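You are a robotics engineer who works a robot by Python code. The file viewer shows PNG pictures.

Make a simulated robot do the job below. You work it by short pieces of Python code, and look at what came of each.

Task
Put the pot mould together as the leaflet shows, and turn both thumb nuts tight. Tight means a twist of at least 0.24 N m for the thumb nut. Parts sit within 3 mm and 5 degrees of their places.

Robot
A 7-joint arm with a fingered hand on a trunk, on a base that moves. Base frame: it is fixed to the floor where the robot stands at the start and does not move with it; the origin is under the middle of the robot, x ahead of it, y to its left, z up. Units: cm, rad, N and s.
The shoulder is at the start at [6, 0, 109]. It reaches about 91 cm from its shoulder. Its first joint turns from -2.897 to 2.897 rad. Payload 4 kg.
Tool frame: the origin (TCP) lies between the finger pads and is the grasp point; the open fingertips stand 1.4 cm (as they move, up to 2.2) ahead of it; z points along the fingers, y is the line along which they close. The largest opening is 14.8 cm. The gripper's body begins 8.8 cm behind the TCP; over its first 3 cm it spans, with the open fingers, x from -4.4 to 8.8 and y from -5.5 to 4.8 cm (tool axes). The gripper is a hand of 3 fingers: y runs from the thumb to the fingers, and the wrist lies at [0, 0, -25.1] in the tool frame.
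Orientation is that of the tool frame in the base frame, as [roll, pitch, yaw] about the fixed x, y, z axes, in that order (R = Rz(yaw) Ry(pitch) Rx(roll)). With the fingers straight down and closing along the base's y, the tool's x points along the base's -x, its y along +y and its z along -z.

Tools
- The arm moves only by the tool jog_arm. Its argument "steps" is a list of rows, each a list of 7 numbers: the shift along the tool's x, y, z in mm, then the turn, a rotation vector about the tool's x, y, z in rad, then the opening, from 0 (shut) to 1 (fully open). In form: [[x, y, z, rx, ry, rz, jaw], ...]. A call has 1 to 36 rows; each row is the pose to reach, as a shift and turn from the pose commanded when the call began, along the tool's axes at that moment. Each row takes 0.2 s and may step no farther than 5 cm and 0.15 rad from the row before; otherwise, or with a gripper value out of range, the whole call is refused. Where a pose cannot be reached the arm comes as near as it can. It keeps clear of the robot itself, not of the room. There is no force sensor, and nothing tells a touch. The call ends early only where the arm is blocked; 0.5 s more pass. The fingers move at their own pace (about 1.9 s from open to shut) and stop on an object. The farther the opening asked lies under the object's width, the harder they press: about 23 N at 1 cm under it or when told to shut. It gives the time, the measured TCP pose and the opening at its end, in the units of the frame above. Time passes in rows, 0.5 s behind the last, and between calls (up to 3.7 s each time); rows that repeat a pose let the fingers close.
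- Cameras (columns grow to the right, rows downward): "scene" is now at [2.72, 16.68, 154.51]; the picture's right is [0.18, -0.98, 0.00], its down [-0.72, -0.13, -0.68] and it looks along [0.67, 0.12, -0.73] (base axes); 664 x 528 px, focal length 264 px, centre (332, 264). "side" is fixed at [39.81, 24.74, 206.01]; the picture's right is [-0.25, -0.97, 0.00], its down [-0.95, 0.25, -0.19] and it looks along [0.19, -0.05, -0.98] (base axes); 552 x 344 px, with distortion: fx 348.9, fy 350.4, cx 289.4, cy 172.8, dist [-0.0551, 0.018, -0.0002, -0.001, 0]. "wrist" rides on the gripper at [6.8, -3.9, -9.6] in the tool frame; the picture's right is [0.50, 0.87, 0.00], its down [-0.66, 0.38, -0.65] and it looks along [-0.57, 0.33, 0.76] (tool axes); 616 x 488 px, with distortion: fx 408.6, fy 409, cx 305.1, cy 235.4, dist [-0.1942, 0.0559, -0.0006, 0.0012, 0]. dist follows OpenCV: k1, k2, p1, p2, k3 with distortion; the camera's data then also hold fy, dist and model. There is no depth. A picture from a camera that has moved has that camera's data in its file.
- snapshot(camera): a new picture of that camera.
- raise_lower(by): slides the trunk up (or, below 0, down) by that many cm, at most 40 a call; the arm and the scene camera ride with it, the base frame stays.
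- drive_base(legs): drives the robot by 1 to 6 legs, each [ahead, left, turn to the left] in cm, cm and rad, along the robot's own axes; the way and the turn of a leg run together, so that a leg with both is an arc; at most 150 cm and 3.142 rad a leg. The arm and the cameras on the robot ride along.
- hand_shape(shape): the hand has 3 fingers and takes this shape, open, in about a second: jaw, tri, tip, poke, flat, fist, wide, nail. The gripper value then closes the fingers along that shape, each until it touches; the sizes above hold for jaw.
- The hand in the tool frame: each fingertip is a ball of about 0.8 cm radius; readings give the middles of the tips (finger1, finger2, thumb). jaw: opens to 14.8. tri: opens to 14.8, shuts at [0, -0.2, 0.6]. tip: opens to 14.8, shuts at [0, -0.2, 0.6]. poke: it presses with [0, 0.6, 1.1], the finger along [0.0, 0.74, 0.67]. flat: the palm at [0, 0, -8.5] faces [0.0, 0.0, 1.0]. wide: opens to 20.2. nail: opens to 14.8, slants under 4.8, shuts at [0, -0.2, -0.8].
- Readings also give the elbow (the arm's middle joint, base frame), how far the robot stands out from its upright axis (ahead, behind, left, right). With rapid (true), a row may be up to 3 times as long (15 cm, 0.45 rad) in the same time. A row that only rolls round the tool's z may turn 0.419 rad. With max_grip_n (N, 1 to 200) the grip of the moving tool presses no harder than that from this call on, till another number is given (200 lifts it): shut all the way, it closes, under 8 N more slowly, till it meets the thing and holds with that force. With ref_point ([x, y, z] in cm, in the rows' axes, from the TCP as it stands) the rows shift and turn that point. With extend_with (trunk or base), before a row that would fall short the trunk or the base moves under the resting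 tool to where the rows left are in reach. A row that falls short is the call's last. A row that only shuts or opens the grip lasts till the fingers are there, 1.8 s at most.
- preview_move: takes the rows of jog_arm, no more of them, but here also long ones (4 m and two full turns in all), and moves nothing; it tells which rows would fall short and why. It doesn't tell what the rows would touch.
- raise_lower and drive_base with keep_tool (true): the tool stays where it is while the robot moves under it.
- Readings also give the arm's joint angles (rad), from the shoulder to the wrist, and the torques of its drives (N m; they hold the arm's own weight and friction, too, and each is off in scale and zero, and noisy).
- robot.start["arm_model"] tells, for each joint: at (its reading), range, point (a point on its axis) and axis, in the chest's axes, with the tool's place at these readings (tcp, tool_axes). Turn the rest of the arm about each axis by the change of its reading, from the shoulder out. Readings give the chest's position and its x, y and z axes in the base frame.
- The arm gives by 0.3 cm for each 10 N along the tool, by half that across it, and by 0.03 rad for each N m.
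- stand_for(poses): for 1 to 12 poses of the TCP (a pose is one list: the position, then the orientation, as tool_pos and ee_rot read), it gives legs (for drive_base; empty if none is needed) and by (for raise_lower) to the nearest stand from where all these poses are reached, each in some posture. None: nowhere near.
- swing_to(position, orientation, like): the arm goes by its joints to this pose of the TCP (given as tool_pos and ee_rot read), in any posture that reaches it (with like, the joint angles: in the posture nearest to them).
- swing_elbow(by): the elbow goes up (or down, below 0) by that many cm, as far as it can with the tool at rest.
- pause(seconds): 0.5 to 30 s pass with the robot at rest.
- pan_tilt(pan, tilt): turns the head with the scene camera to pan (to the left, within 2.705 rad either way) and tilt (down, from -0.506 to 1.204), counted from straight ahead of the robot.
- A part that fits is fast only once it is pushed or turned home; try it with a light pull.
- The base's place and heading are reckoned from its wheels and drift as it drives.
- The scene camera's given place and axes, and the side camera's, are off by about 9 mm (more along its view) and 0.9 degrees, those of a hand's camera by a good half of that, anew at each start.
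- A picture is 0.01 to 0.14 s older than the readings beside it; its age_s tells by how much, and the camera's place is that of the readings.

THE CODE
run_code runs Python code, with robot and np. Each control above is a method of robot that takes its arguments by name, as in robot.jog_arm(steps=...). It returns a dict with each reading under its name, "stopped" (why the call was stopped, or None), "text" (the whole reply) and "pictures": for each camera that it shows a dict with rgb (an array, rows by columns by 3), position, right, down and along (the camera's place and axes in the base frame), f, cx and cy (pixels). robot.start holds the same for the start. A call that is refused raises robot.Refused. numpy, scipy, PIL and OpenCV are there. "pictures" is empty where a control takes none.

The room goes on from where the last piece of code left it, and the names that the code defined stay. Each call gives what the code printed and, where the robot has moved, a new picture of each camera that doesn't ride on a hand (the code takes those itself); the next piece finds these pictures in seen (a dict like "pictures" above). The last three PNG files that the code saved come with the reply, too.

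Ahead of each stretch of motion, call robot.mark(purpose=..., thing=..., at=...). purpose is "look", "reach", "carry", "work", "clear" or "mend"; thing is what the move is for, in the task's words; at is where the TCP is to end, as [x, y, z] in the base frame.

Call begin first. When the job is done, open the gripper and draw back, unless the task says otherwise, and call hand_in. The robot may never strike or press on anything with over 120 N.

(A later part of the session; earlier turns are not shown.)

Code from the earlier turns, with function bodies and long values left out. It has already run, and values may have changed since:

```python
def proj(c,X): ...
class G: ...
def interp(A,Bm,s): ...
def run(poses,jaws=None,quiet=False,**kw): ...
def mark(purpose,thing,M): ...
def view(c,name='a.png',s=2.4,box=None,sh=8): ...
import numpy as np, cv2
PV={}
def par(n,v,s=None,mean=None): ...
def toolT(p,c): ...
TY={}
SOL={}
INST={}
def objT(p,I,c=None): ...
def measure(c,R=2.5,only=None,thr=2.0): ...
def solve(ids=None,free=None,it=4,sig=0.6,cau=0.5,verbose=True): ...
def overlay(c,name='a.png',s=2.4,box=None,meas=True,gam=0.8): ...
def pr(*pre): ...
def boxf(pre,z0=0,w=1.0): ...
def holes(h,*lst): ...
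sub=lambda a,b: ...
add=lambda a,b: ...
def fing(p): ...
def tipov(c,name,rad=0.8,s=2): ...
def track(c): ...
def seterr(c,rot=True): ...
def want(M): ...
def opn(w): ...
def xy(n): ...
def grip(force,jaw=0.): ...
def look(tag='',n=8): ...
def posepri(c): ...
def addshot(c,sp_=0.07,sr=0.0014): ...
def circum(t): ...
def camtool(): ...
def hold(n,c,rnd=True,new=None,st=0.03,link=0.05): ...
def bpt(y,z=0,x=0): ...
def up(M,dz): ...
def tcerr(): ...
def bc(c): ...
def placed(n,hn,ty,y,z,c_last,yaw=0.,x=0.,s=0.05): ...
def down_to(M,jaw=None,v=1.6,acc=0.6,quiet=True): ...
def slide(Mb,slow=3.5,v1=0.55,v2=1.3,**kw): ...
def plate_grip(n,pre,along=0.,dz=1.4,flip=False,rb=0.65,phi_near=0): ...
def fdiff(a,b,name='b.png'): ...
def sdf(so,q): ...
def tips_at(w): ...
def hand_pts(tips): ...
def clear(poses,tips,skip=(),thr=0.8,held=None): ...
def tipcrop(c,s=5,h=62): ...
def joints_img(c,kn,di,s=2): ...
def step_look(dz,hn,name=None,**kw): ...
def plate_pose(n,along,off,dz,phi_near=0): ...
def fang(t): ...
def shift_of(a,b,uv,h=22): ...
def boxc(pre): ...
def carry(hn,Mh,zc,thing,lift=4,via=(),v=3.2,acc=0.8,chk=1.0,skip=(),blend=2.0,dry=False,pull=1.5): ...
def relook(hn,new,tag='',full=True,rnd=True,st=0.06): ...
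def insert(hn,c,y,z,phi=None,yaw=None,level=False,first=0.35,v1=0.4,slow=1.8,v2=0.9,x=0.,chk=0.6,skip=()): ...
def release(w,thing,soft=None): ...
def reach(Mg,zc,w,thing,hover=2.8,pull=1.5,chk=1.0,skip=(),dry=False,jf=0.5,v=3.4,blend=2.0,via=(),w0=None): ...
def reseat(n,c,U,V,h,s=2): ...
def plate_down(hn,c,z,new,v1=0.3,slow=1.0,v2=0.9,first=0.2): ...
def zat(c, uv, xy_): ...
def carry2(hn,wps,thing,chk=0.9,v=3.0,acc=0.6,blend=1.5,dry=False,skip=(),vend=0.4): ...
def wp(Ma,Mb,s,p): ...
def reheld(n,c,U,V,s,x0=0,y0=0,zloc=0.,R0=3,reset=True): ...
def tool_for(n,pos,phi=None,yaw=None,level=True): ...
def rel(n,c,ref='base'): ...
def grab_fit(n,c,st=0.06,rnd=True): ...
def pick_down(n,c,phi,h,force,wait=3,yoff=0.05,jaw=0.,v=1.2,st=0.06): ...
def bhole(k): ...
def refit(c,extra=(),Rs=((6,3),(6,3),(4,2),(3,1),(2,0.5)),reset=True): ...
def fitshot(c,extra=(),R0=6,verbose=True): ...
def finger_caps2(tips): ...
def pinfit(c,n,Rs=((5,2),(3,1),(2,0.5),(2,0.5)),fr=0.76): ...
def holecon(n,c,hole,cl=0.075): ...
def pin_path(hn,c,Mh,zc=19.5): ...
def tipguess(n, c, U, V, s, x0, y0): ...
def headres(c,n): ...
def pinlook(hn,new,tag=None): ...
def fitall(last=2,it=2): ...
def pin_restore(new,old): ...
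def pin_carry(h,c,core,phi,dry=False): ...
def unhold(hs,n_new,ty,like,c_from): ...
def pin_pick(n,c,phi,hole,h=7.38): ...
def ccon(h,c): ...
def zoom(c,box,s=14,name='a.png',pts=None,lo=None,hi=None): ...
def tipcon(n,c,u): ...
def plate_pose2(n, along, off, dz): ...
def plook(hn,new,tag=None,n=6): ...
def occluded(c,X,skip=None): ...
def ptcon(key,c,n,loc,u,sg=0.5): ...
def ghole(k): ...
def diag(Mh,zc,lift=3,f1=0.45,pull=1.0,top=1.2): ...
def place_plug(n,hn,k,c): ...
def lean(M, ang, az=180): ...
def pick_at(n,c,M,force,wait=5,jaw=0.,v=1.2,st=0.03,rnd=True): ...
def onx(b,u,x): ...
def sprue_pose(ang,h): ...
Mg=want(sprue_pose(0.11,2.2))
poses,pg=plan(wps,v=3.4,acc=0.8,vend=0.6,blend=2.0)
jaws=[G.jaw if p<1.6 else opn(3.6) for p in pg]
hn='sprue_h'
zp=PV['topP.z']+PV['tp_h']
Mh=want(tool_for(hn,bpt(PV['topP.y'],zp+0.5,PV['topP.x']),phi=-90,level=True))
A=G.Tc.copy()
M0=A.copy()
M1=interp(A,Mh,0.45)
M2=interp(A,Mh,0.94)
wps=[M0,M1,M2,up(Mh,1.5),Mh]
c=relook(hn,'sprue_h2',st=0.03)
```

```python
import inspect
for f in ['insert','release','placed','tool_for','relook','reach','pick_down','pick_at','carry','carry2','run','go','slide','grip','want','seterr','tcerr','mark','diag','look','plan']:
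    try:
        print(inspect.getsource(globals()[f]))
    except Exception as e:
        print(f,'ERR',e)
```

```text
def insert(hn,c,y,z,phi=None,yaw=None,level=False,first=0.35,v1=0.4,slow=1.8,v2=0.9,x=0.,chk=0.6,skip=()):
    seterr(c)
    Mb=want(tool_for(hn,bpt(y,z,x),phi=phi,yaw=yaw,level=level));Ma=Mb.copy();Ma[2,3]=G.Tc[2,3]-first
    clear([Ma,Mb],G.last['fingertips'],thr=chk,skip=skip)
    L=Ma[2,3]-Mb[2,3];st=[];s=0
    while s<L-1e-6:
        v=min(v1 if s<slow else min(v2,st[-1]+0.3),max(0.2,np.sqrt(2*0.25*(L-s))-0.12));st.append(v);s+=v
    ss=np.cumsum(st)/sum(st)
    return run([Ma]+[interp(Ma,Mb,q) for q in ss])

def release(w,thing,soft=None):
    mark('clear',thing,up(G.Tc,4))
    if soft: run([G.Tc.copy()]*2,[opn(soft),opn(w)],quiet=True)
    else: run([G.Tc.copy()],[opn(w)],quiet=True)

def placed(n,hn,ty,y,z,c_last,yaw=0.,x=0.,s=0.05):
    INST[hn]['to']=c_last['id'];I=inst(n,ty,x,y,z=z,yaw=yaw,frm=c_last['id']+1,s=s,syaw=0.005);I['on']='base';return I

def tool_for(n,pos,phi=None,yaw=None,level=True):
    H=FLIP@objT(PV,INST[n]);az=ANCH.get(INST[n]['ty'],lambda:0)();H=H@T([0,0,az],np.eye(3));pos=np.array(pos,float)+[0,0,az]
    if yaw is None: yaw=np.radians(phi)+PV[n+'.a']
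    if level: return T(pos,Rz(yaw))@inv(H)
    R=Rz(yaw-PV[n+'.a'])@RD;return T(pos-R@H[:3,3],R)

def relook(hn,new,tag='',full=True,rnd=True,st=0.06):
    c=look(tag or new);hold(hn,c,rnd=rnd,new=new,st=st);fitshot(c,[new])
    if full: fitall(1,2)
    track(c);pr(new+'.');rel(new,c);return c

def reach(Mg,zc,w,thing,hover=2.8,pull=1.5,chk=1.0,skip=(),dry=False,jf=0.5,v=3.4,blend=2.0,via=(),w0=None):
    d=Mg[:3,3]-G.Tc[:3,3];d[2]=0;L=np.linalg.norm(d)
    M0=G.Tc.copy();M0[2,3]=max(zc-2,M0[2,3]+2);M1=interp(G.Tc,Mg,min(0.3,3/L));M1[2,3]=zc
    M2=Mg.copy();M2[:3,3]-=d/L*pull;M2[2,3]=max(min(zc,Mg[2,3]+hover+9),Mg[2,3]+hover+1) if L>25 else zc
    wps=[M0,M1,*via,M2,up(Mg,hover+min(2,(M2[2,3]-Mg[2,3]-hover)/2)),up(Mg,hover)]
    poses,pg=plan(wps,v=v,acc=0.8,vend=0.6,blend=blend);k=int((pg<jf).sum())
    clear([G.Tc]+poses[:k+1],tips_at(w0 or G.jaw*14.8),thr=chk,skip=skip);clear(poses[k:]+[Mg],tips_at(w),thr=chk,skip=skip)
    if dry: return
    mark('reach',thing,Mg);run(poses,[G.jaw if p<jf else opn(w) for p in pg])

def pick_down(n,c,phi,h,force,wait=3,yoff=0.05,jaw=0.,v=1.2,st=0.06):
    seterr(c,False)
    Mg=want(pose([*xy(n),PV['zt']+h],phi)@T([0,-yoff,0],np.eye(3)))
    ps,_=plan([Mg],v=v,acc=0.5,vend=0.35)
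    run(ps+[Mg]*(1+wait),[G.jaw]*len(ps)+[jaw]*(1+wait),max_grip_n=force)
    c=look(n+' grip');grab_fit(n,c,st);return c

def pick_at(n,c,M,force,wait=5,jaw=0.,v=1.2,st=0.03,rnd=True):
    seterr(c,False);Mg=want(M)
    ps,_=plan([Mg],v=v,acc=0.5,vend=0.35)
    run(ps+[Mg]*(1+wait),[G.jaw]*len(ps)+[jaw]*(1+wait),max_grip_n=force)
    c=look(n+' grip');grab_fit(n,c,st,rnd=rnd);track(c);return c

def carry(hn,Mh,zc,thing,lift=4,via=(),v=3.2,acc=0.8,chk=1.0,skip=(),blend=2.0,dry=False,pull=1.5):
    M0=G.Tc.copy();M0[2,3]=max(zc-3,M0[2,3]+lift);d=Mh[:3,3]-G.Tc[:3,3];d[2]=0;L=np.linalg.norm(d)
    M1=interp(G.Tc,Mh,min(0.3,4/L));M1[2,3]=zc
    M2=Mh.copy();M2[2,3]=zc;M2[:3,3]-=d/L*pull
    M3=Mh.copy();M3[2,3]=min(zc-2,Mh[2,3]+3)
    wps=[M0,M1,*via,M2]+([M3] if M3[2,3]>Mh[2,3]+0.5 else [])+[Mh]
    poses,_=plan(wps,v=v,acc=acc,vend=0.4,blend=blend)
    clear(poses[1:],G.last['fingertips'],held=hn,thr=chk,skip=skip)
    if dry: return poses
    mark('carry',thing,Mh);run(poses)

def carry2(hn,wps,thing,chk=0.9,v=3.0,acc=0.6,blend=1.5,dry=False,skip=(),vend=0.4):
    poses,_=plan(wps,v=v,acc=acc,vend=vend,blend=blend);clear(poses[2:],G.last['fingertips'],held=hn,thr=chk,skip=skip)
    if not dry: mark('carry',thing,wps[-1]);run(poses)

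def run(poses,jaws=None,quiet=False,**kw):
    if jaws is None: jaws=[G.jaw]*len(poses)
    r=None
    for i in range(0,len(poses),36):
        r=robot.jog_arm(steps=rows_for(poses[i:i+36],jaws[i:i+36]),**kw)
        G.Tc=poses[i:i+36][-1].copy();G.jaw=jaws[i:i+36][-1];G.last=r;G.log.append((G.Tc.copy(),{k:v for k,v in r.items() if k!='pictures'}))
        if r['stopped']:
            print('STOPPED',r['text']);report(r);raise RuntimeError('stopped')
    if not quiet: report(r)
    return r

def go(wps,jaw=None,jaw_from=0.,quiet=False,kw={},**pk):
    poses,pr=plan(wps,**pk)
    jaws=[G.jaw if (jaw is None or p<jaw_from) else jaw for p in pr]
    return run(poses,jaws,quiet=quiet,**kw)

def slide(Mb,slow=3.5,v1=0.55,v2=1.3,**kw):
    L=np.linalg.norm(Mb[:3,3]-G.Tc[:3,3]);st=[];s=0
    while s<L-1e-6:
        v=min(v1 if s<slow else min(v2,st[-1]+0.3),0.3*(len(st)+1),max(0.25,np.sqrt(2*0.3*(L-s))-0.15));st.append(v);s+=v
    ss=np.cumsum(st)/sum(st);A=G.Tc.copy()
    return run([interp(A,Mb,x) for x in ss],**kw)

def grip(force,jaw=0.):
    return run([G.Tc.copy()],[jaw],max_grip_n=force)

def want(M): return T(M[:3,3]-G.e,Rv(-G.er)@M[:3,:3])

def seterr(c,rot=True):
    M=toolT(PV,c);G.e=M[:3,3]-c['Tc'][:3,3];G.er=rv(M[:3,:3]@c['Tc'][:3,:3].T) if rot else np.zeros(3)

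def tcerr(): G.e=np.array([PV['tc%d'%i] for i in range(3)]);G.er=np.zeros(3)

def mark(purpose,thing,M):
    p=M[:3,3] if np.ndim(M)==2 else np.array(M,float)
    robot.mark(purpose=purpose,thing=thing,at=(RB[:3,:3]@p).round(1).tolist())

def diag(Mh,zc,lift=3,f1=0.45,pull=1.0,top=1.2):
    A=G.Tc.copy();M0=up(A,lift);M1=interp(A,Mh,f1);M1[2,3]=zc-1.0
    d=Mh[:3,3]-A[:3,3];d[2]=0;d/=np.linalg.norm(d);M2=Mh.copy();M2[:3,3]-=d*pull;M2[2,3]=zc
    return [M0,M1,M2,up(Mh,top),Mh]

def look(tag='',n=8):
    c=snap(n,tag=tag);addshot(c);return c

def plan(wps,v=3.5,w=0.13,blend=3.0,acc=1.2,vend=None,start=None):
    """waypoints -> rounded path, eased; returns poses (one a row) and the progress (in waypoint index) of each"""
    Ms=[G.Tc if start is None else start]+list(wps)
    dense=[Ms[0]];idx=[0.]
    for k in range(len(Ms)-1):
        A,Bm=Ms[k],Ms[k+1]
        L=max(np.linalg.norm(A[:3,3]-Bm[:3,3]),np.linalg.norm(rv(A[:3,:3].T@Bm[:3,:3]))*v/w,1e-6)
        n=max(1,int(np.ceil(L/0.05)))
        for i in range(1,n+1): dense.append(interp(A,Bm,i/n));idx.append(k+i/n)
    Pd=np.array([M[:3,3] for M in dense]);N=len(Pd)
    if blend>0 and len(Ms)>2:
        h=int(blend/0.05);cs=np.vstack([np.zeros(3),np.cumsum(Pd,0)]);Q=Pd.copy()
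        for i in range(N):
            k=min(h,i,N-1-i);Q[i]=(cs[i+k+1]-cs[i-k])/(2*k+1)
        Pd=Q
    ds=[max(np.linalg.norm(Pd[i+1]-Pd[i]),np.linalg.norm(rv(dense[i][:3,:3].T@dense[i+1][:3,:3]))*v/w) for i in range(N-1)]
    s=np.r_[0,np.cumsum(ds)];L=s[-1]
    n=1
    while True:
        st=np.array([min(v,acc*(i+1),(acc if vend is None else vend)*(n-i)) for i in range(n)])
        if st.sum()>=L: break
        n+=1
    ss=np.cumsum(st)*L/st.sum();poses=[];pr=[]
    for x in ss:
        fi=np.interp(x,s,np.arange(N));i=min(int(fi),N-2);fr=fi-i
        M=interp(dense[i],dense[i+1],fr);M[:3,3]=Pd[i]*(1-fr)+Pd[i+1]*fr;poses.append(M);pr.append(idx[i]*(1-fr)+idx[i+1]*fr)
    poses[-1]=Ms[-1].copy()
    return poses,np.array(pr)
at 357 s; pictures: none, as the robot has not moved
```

```python
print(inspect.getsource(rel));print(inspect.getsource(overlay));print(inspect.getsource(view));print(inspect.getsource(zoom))
print(c['id']);rel('sprue_h2',c);pr('topP.');pr('sprue_h2.');print(G.Tc.round(3),G.jaw*14.8,G.last['opening'] if 'opening' in G.last else G.last.keys())
overlay(c,'ov.png',2)
```

```text
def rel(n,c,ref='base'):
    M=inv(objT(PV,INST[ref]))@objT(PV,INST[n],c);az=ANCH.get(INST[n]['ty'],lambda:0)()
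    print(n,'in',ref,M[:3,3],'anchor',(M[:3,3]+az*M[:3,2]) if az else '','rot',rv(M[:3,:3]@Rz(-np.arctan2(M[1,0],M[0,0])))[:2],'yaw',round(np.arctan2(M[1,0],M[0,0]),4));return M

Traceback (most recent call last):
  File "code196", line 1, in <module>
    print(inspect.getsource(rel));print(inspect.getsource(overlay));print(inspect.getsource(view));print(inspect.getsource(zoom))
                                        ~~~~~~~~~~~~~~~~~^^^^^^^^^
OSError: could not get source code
at 357 s; pictures: none, as the robot has not moved
```

```python
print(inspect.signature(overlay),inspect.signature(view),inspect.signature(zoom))
print(c['id']);rel('sprue_h2',c);pr('topP.');pr('sprue_h2.');print(G.Tc.round(3),G.jaw*14.8,G.last.keys())
overlay(c,'ov.png',2)
```

```text
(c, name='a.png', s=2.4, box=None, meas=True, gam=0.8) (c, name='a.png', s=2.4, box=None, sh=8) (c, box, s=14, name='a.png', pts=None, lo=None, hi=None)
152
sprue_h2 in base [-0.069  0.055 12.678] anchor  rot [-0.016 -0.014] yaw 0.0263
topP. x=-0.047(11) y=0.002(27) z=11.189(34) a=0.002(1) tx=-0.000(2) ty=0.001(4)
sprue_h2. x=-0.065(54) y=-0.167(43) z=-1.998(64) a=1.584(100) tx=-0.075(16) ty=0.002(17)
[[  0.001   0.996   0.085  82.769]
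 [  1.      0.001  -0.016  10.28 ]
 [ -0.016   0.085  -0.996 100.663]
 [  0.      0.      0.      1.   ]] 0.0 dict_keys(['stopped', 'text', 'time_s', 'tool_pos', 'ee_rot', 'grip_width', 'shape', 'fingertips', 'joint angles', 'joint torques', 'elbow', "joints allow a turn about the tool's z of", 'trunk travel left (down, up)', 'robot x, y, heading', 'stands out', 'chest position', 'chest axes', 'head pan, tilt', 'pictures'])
at 357 s; pictures: ov.png
```

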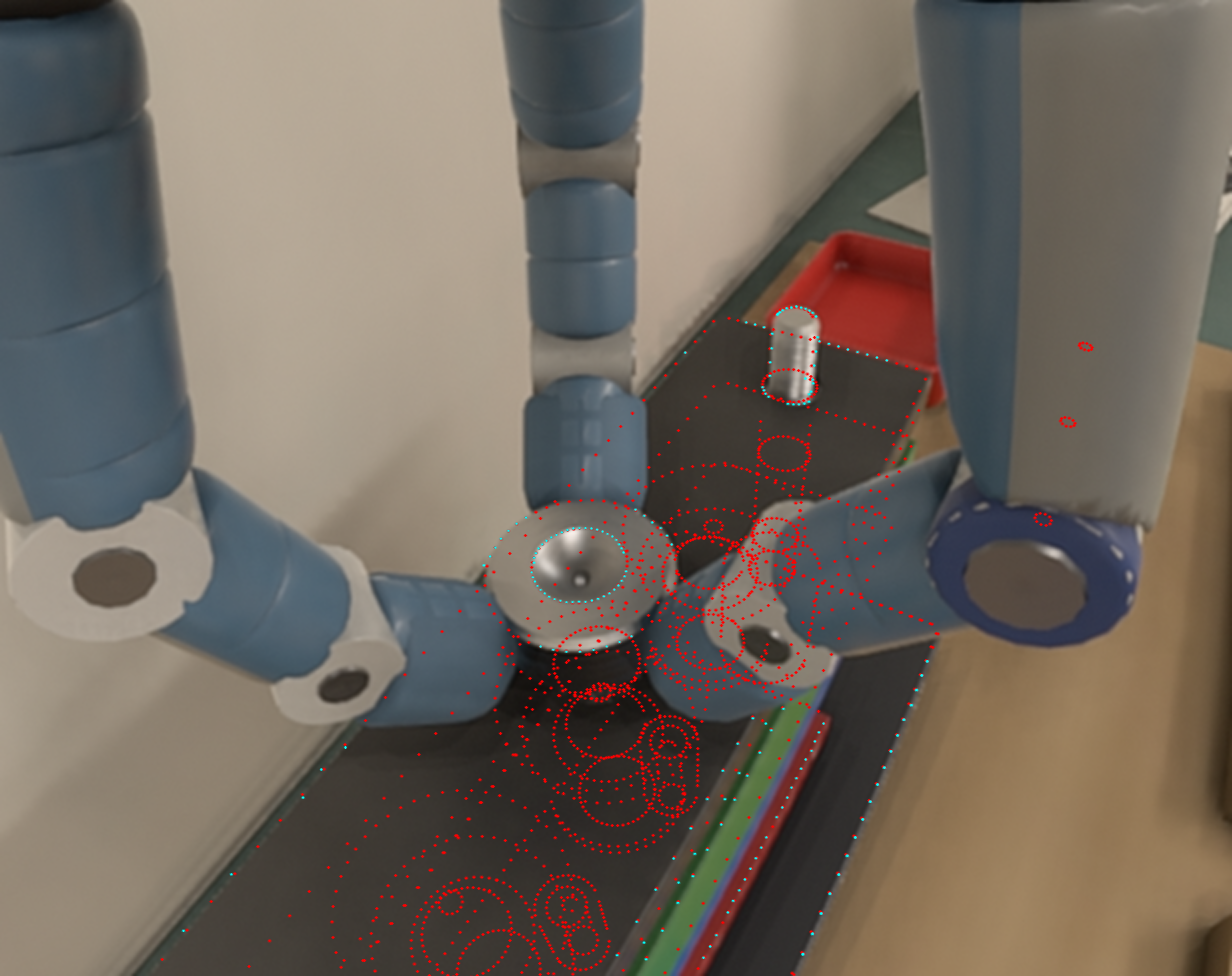

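```python
img=c['img'] if 'img' in c else None
print([k for k in c.keys()])
zoom(c,(230,240,370,380),s=7,name='z.png',lo=0,hi=90)
```

```text
['position', 'right', 'down', 'along', 'f', 'cx', 'cy', 'fy', 'dist', 'model', 'age_s', 'rgb', 'f32', 'Tc', 'Tm', 'r', 'tag', 'cam', 'id', 'Tg', 'sm']
at 357 s; pictures: z.png
```

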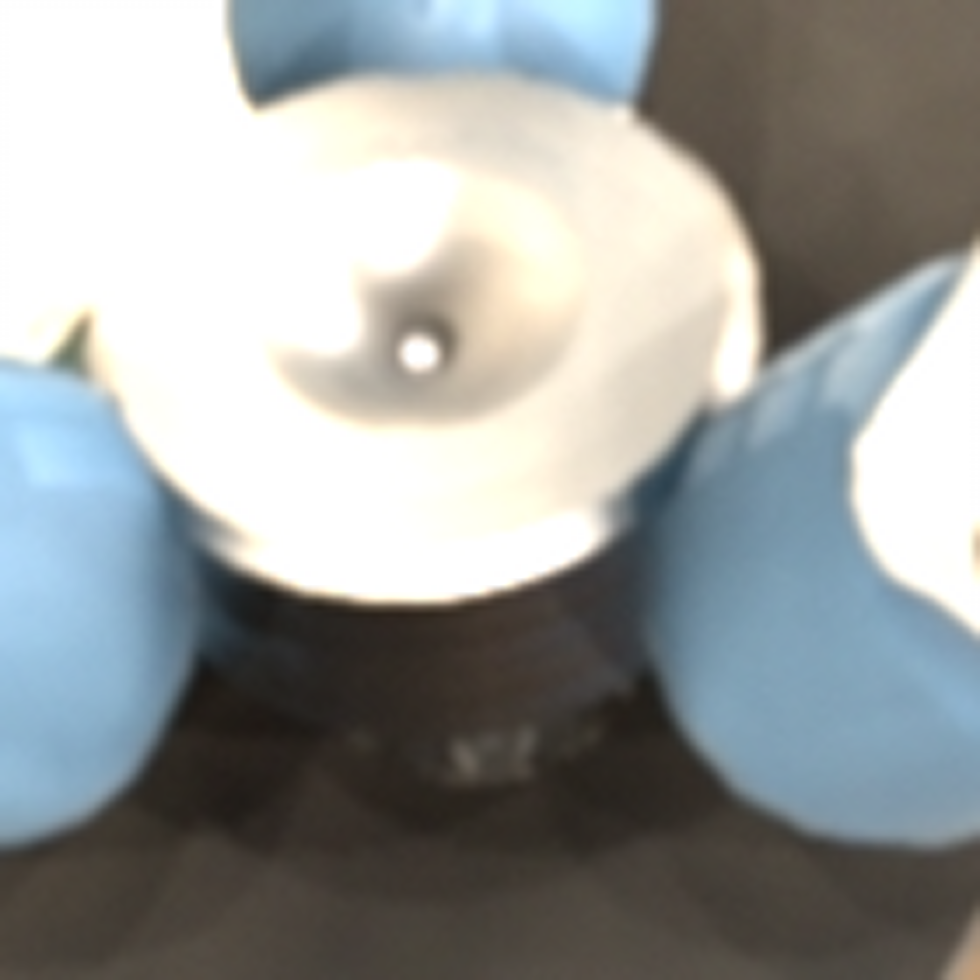

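```python
a=np.linspace(0,2*np.pi,48);cb=bc(c);MB=objT(PV,INST['base'])
def circ(M,x,y,z,r): return (M@np.c_[x+r*np.cos(a),y+r*np.sin(a),np.full_like(a,z),np.ones_like(a)].T).T[:,:3]
p1=proj(cb,circ(MB,-0.047,0.002,12.135,0.725));Ms=objT(PV,INST['sprue_h2'],c);p2=proj(cb,circ(Ms,0,0,0,0.7));p3=proj(cb,circ(Ms,0,0,0.9,1.4))
zoom(c,(250,290,350,390),s=10,name='z.png',lo=5,hi=60,pts=np.vstack([p1,p2,p3]))
```

```text
at 357 s; pictures: z.png
```

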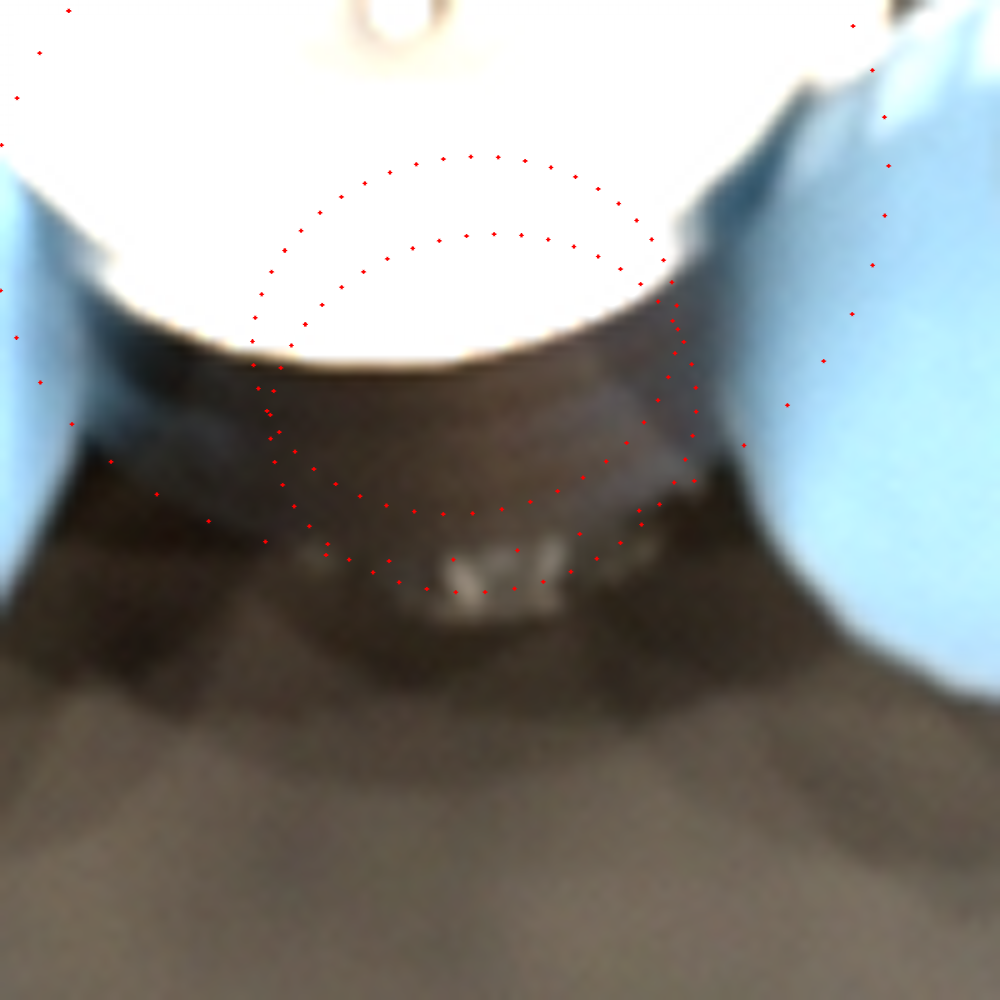

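```python
Mt=toolT(PV,c)
tips=np.array(G.last['fingertips']) if not isinstance(G.last['fingertips'],dict) else np.array(list(G.last['fingertips'].values()))
print(tips)
tw=(Mt@np.c_[tips,np.ones(3)].T).T[:,:3];print('tip ball centres above plate',tw[:,2]-PV['zt']-12.135)
print(G.last['joint torques'],G.last['grip_width'])
```

```text
[[ 1.74  0.89  0.5 ]
 [-1.61  0.92  0.53]
 [-0.03 -1.97  0.47]]
tip ball centres above plate [2.098 2.131 1.908]
[-0.58, -12.15, -2.7, -8.39, -0.1, -0.32, -0.05] 2.63
at 357 s; pictures: none, as the robot has not moved
```

```python
d=MB[:3,:3]@np.array([0.022,-0.053,0])
Ma=G.Tc.copy();Ma[:3,3]+=d;Ma[2,3]-=0.2
ps=[Ma]+[up(Ma,-s) for s in (0.2,0.4,0.6,0.8,1.0)]
mark('carry','sprue bush',ps[-1]);r=run(ps)
c=look('sprue in');fitshot(c,['sprue_h2']);track(c);rel('sprue_h2',c);overlay(c,'ov.png',2)
```

```text
t 358.3 pos [82.73 10.3  99.68] err [-0.06  0.07  0.22] [-0.004 -0.003 -0.001] w 2.68 tips [[1.7, 1.0, 0.49], [-1.67, 1.01, 0.52], [-0.03, -1.97, 0.47]] stop None
153 sprue in tool [82.74 10.43 99.71] -Tc [-0.05  0.2   0.25] [-3.  -2.2  1. ] -Tm [0.   0.13 0.03]
sprue_h2 in base [-0.148  0.06  11.747] anchor  rot [-0.009 -0.008] yaw 0.0272
at 358 s; pictures: scene, side, ov.png
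```

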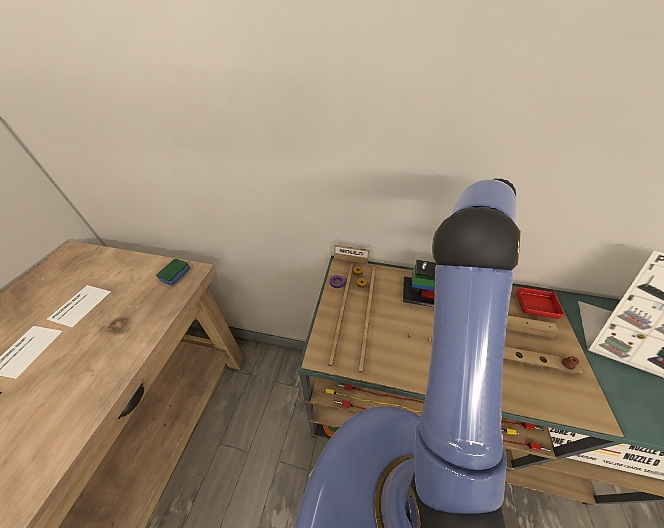

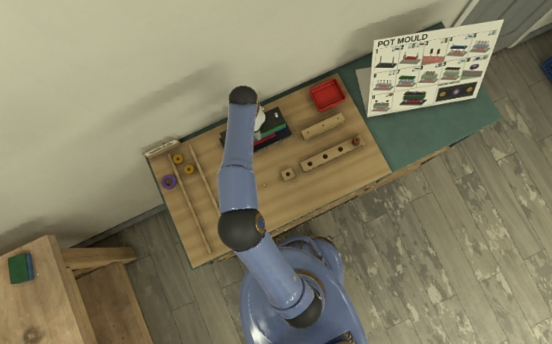

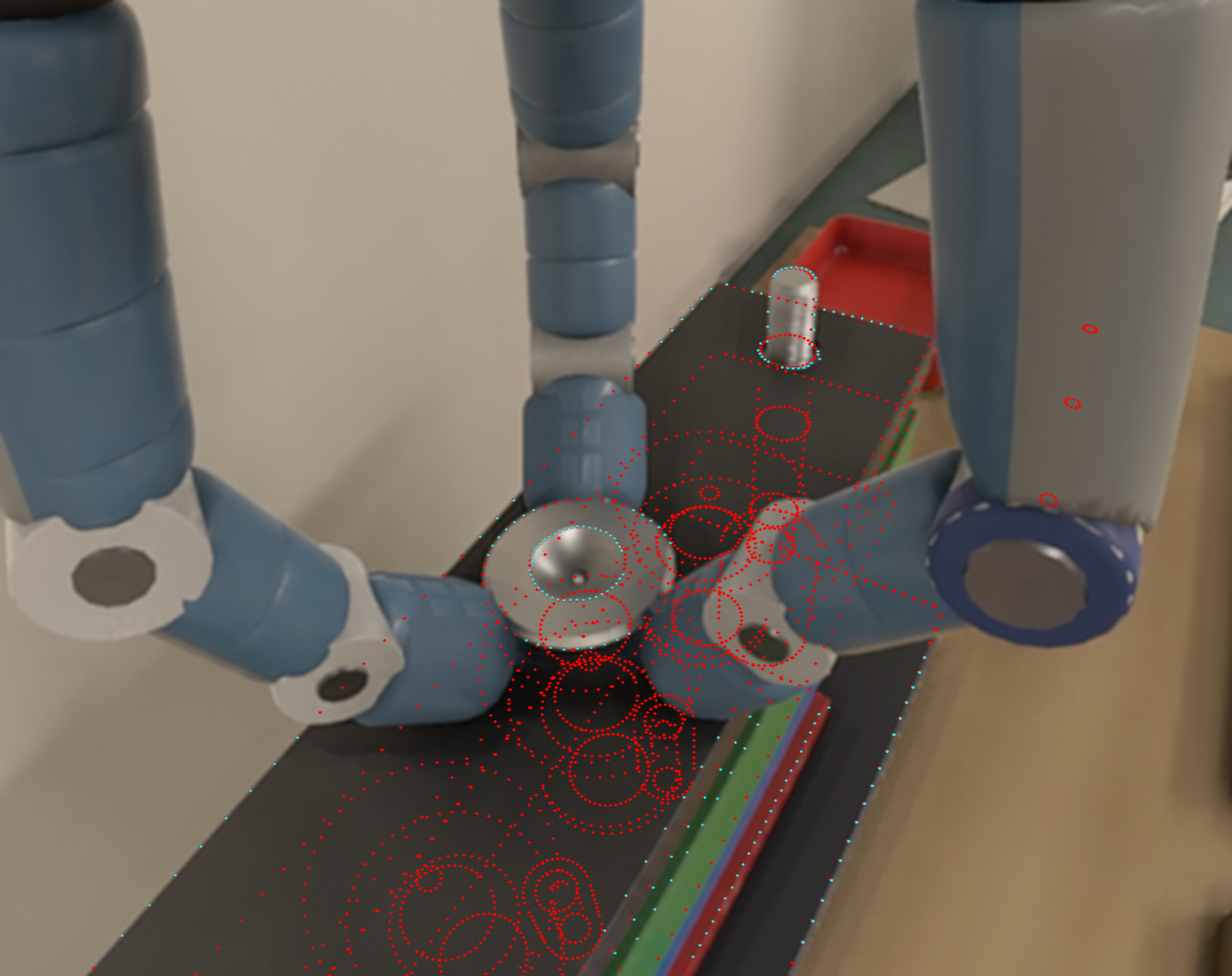

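```python
print(r['joint torques'],r['fingertips'],r['grip_width'])
fitall(1,2);track(c);rel('sprue_h2',c);pr('sprue_h2.');pr('topP.')
Mt=toolT(PV,c);tips=np.array(r['fingertips'])
tw=(Mt@np.c_[tips,np.ones(3)].T).T[:,:3];print('tip ball centres above plate',tw[:,2]-PV['zt']-12.135)
c152=G.shots[152] if G.shots[152]['id']==152 else None
import cv2
A=np.hstack([c152['f32'][::-1,::-1][230:390,200:400],c['f32'][::-1,::-1][230:390,200:400]])
A=np.clip(A/ A.max(),0,1)**0.55*255
cv2.imwrite('z.png',cv2.resize(A.astype(np.uint8)[...,::-1],None,fx=4,fy=4,interpolation=cv2.INTER_CUBIC))
```

```text
[-0.18, -9.63, -1.78, -6.42, -0.02, -0.57, -0.09] [[1.7, 1.0, 0.49], [-1.67, 1.01, 0.52], [-0.03, -1.97, 0.47]] 2.68
fit n 45569 median 0.24 px >1px 0.09
153 sprue in tool [82.74 10.4  99.69] -Tc [-0.05  0.17  0.23] [-2.9 -2.2  0.4] -Tm [0.   0.1  0.01]
sprue_h2 in base [-0.15   0.029 11.724] anchor  rot [-0.01  -0.009] yaw 0.0256
sprue_h2. x=-0.083(51) y=-0.151(40) z=-1.974(62) a=1.582(100) tx=-0.079(15) ty=0.009(15)
topP. x=-0.049(10) y=-0.008(25) z=11.172(30) a=0.000(1) tx=-0.001(2) ty=0.004(3)
tip ball centres above plate [1.137 1.171 0.929]
at 358 s; pictures: z.png
```

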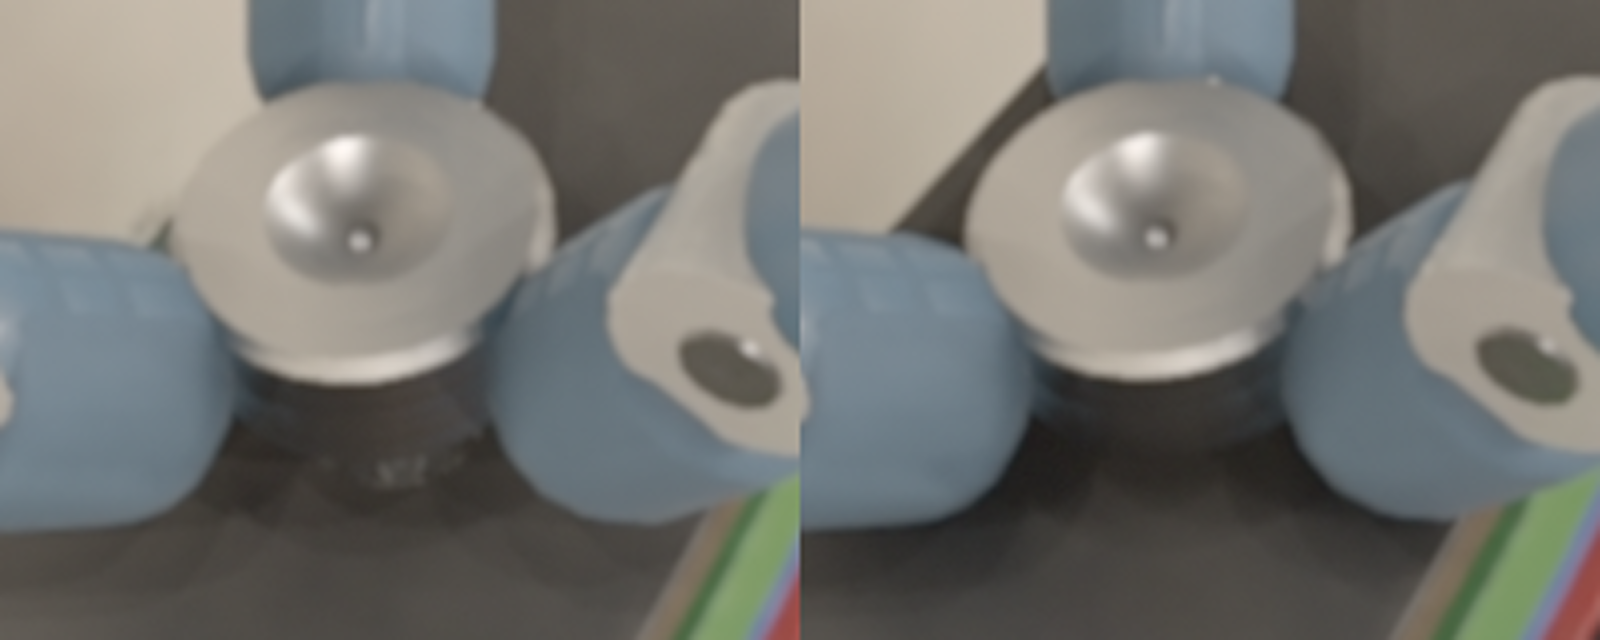

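```python
print([(s['id'],s['tag']) for s in G.shots[-12:]])
print(INST['sprue']);pr('sprue.');pr('su_')
ims=[]
for i in range(146,152):
    s=G.shots[i];cb_=bc(s)
    nm='sprue' if i<=INST['sprue'].get('to',999) else None
    for k in ['sprue','sprue_h','sprue_h2']:
        I=INST.get(k)
        if I and I.get('frm',0)<=i<=(I.get('to') or 999): nm=k
    M=objT(PV,INST[nm],s);uv=proj(cb_,(M@np.array([0,0,1,1]))[None,:3])[0];print(i,s['tag'],nm,uv)
    u,v=int(615-uv[0]),int(487-uv[1]);im=np.pad(s['f32'][::-1,::-1],((100,100),(100,100),(0,0)))
    u=np.clip(u,-20,630);v=np.clip(v,-20,500)
    ims.append(im[v+100-65:v+100+65,u+100-65:u+100+65])
A=np.vstack([np.hstack(ims[:3]),np.hstack(ims[3:])]);A=np.clip(A/255,0,1)**0.7*255
cv2.imwrite('z.png',cv2.resize(A.astype(np.uint8)[...,::-1],None,fx=4,fy=4,interpolation=cv2.INTER_CUBIC))
```

```text
[(142, 'plugM released'), (143, 'top hover'), (144, 'top grip'), (145, 'top_h2'), (146, 'top_h3'), (147, 'top_h4'), (148, 'top_h5'), (149, 'top released'), (150, 'sprue hover'), (151, 'sprue grip'), (152, 'sprue_h2'), (153, 'sprue in')]
{'name': 'sprue', 'ty': 'sprue', 'frm': 0, 'to': 150, 'held': False, 'z': 'zt', 'tilt': False}
sprue. x=89.357(19) y=43.596(17) a=0.001(100)
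su_ r=1.404(7) h=2.115(18) t=1.216(21) c=0.126(13) rf=0.694(7)
146 top_h3 sprue [ 575246.745 -795217.267]
147 top_h4 sprue [ 2396650.627 -3220853.646]
148 top_h5 sprue [ 18118904.227 -23427386.989]
149 top released sprue [ 26505680.05  -34235357.341]
150 sprue hover sprue [315.72  143.049]
151 sprue grip sprue_h [321.493 182.675]
at 358 s; pictures: z.png
```

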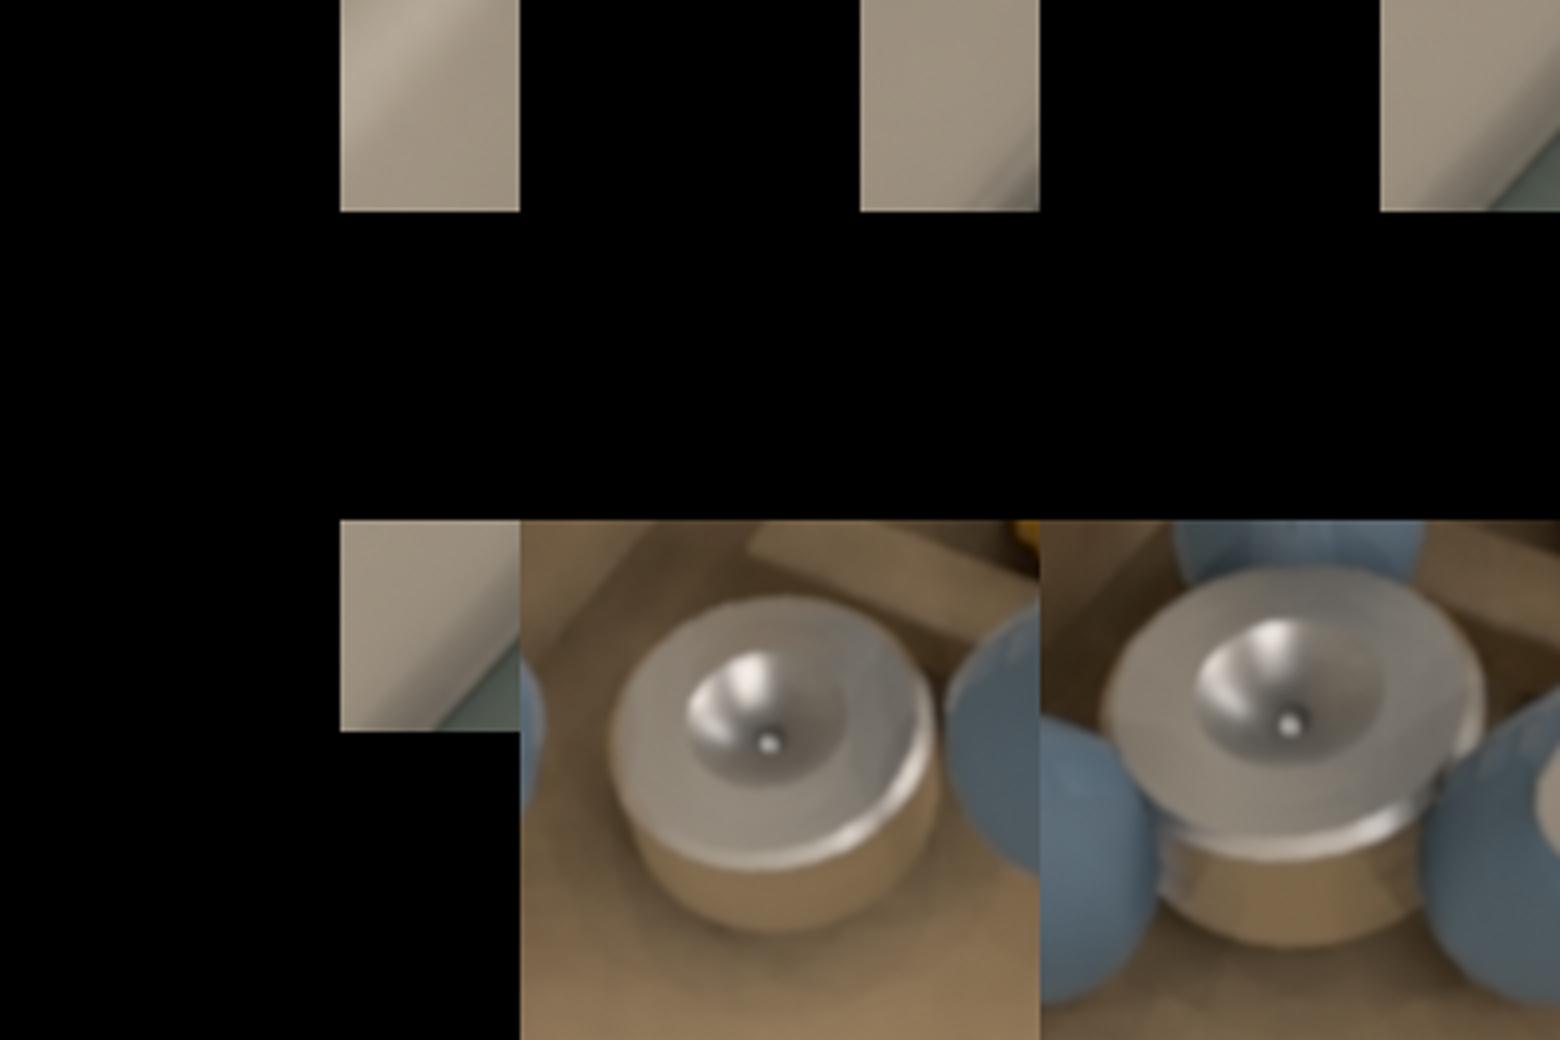

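```python
mark('clear','sprue bush',up(G.Tc,4))
c_in=c
r=run([up(G.Tc,0.2)],[opn(3.8)]);print(r['joint torques'])
c=look('sprue released')
I=placed('sprueP','sprue_h2','sprue',-0.008,11.24,c_in,x=-0.049,s=0.08)
print(I)
fitshot(c,['sprueP']);track(c);pr('sprueP.');overlay(c,'ov.png',2)
```

```text
t 359.0 pos [82.74 10.11 99.7 ] err [-0.05 -0.11  0.04] [-0.002  0.001  0.001] w 2.9 tips [[1.94, 1.14, 0.65], [-1.81, 1.08, 0.66], [0.06, -2.05, 0.5]] stop None
[-0.03, -11.49, -2.71, -7.45, -0.19, -0.34, -0.11]
{'name': 'sprueP', 'ty': 'sprue', 'frm': 154, 'to': 1000000000, 'held': False, 'z': 'sprueP.z', 'tilt': False, 'on': 'base'}
154 sprue released tool [82.77 10.32 99.69] -Tc [-0.02  0.1   0.03] [-1.8  0.5  1.3] -Tm [ 0.03  0.21 -0.01]
sprueP. x=-0.031(32) y=-0.013(37) z=11.330(57) a=-0.000(5)
at 359 s; pictures: scene, side, ov.png
```

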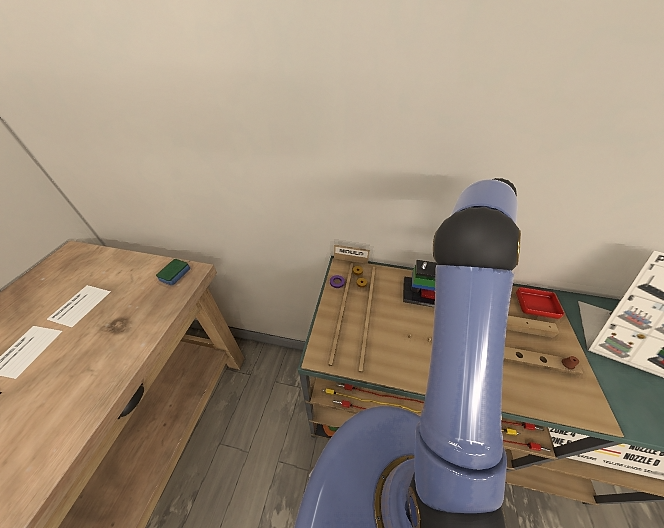

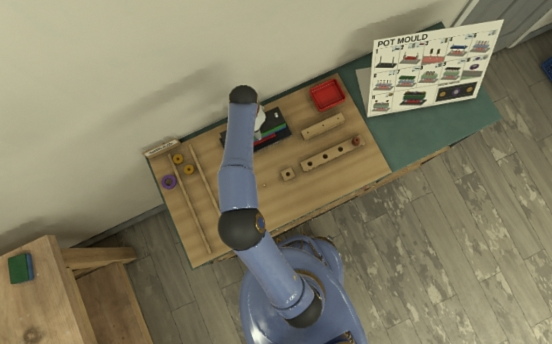

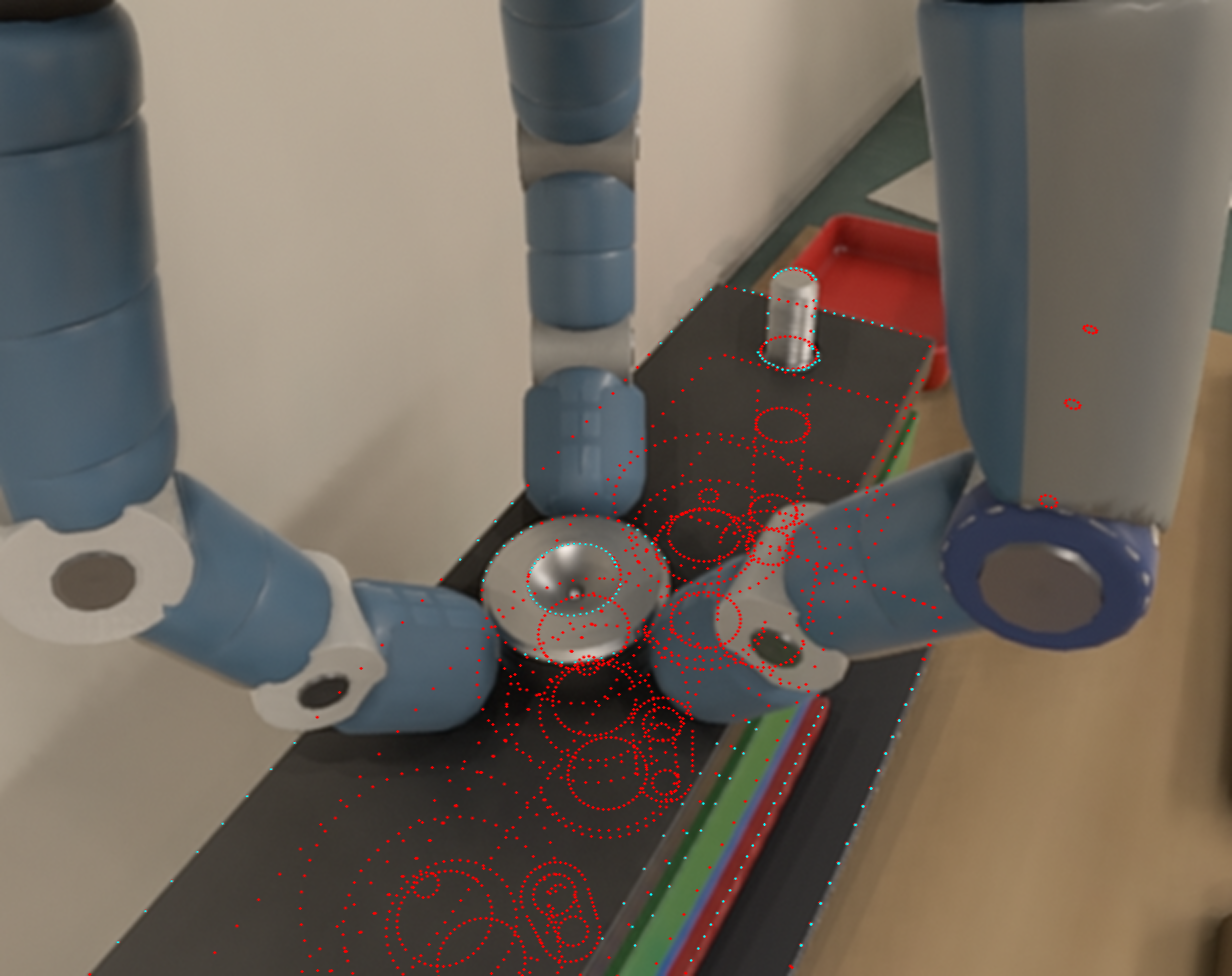

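```python
c=look('sprue released 2');fitshot(c,['sprueP']);fitall(1,2);track(c);pr('sprueP.');pr('topP.');print(c['r']['grip_width'],c['r']['fingertips']);overlay(c,'ov.png',2)
pr('ring');pr('ri_');pr('nut');pr('nu_');print(TY['ring']);print(TY['nut']);print(SOL['ring'] if 'ring' in SOL else None)
```

```text
fit n 45995 median 0.24 px >1px 0.09
155 sprue released 2 tool [82.76 10.29 99.67] -Tc [-0.03  0.06  0.01] [-1.7  0.3  0.8] -Tm [ 0.02  0.18 -0.03]
sprueP. x=-0.041(32) y=-0.028(37) z=11.329(59) a=0.000(5)
topP. x=-0.052(9) y=-0.010(23) z=11.152(28) a=-0.002(1) tx=-0.002(1) ty=0.004(3)
2.9 [[1.94, 1.14, 0.65], [-1.81, 1.08, 0.66], [0.06, -2.05, 0.5]]
ring .x=82.003(14) .y=44.551(14) .a=0.002(98)
ri_ r=2.469(4) ri=1.428(4) h=0.956(8)
nut 1.x=87.839(13) 1.y=38.280(12) 1.a=-0.063(64) 2.x=82.656(12) 2.y=36.322(11) 2.a=0.014(96)
nu_ r=1.712(5) h=1.606(7) hk=0.978(12) ri=0.510(3)
[('c', 0, 0, 'ri_h', 'ri_r', 'all', 1.0), ('c', 0, 0, 'ri_h', 'ri_ri', 'all', 1.0), ('c', 0, 0, 0, 'ri_r', 'front', 1.0)]
[('c', 0, 0, 'nu_h', 'nu_r', 'all', 0.7), ('c', 0, 0, 'nu_h', 'nu_ri', 'all', 1.0), ('c', 0, 0, <function <lambda>.<locals>.<lambda> at 0x7fc48d336020>, 'nu_r', 'front', 0.6)]
[('c', 0, 0, 0, 'ri_h', 'ri_r')]
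at 359 s; pictures: ov.png
```

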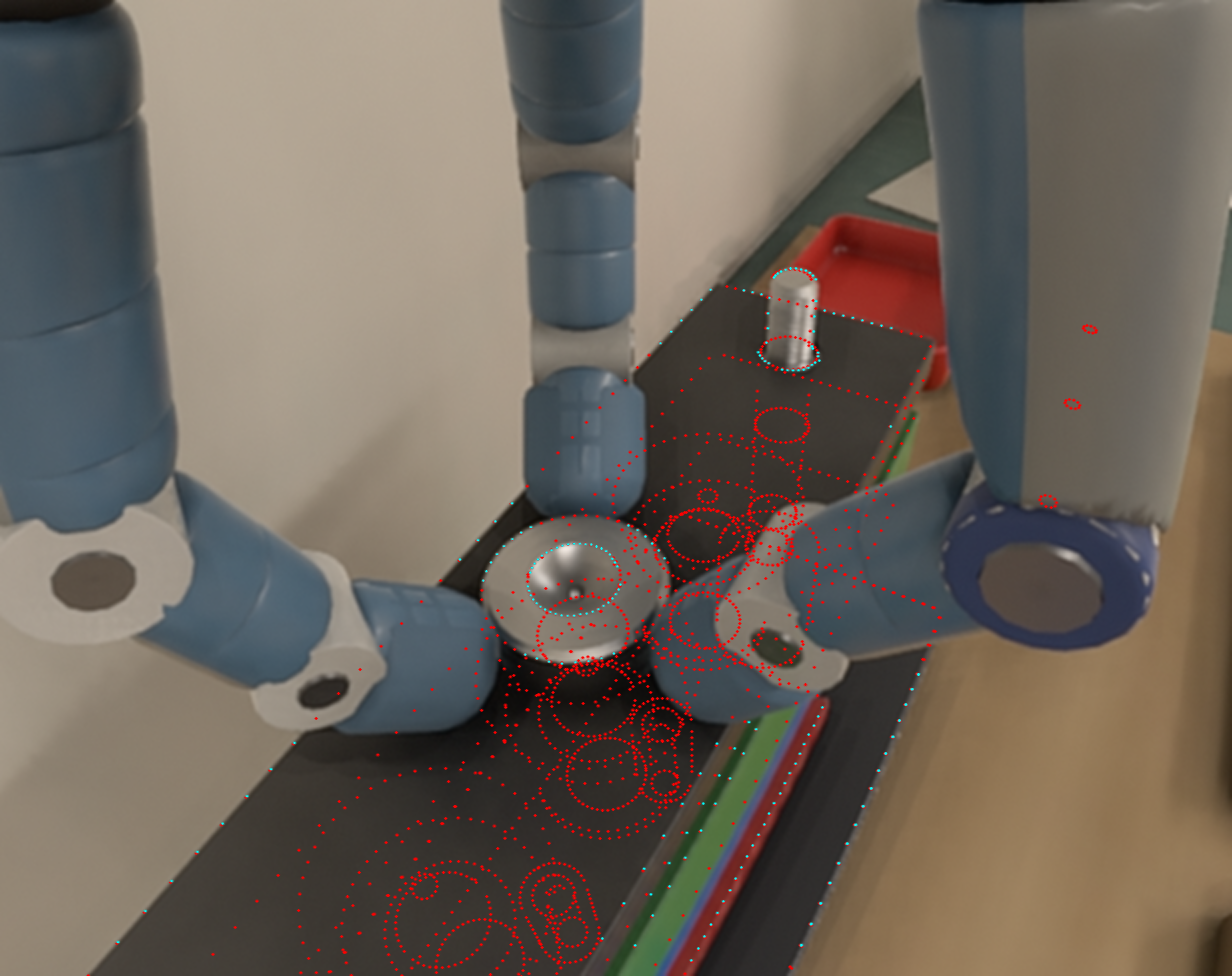

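```python
s=robot.snapshot(camera='wrist');print({k:v for k,v in s.items() if k not in('pictures',)})
A=np.hstack([G.shots[150]['f32'][::-1,::-1][150:400,100:500],s['pictures']['wrist']['rgb'][::-1,::-1][150:400,100:500]])
cv2.imwrite('z.png',cv2.resize(A.astype(np.uint8)[...,::-1],None,fx=2,fy=2,interpolation=cv2.INTER_CUBIC))
```

```text
{'stopped': None, 'text': 'taken', 'taken': ''}
at 359 s; pictures: z.png
```

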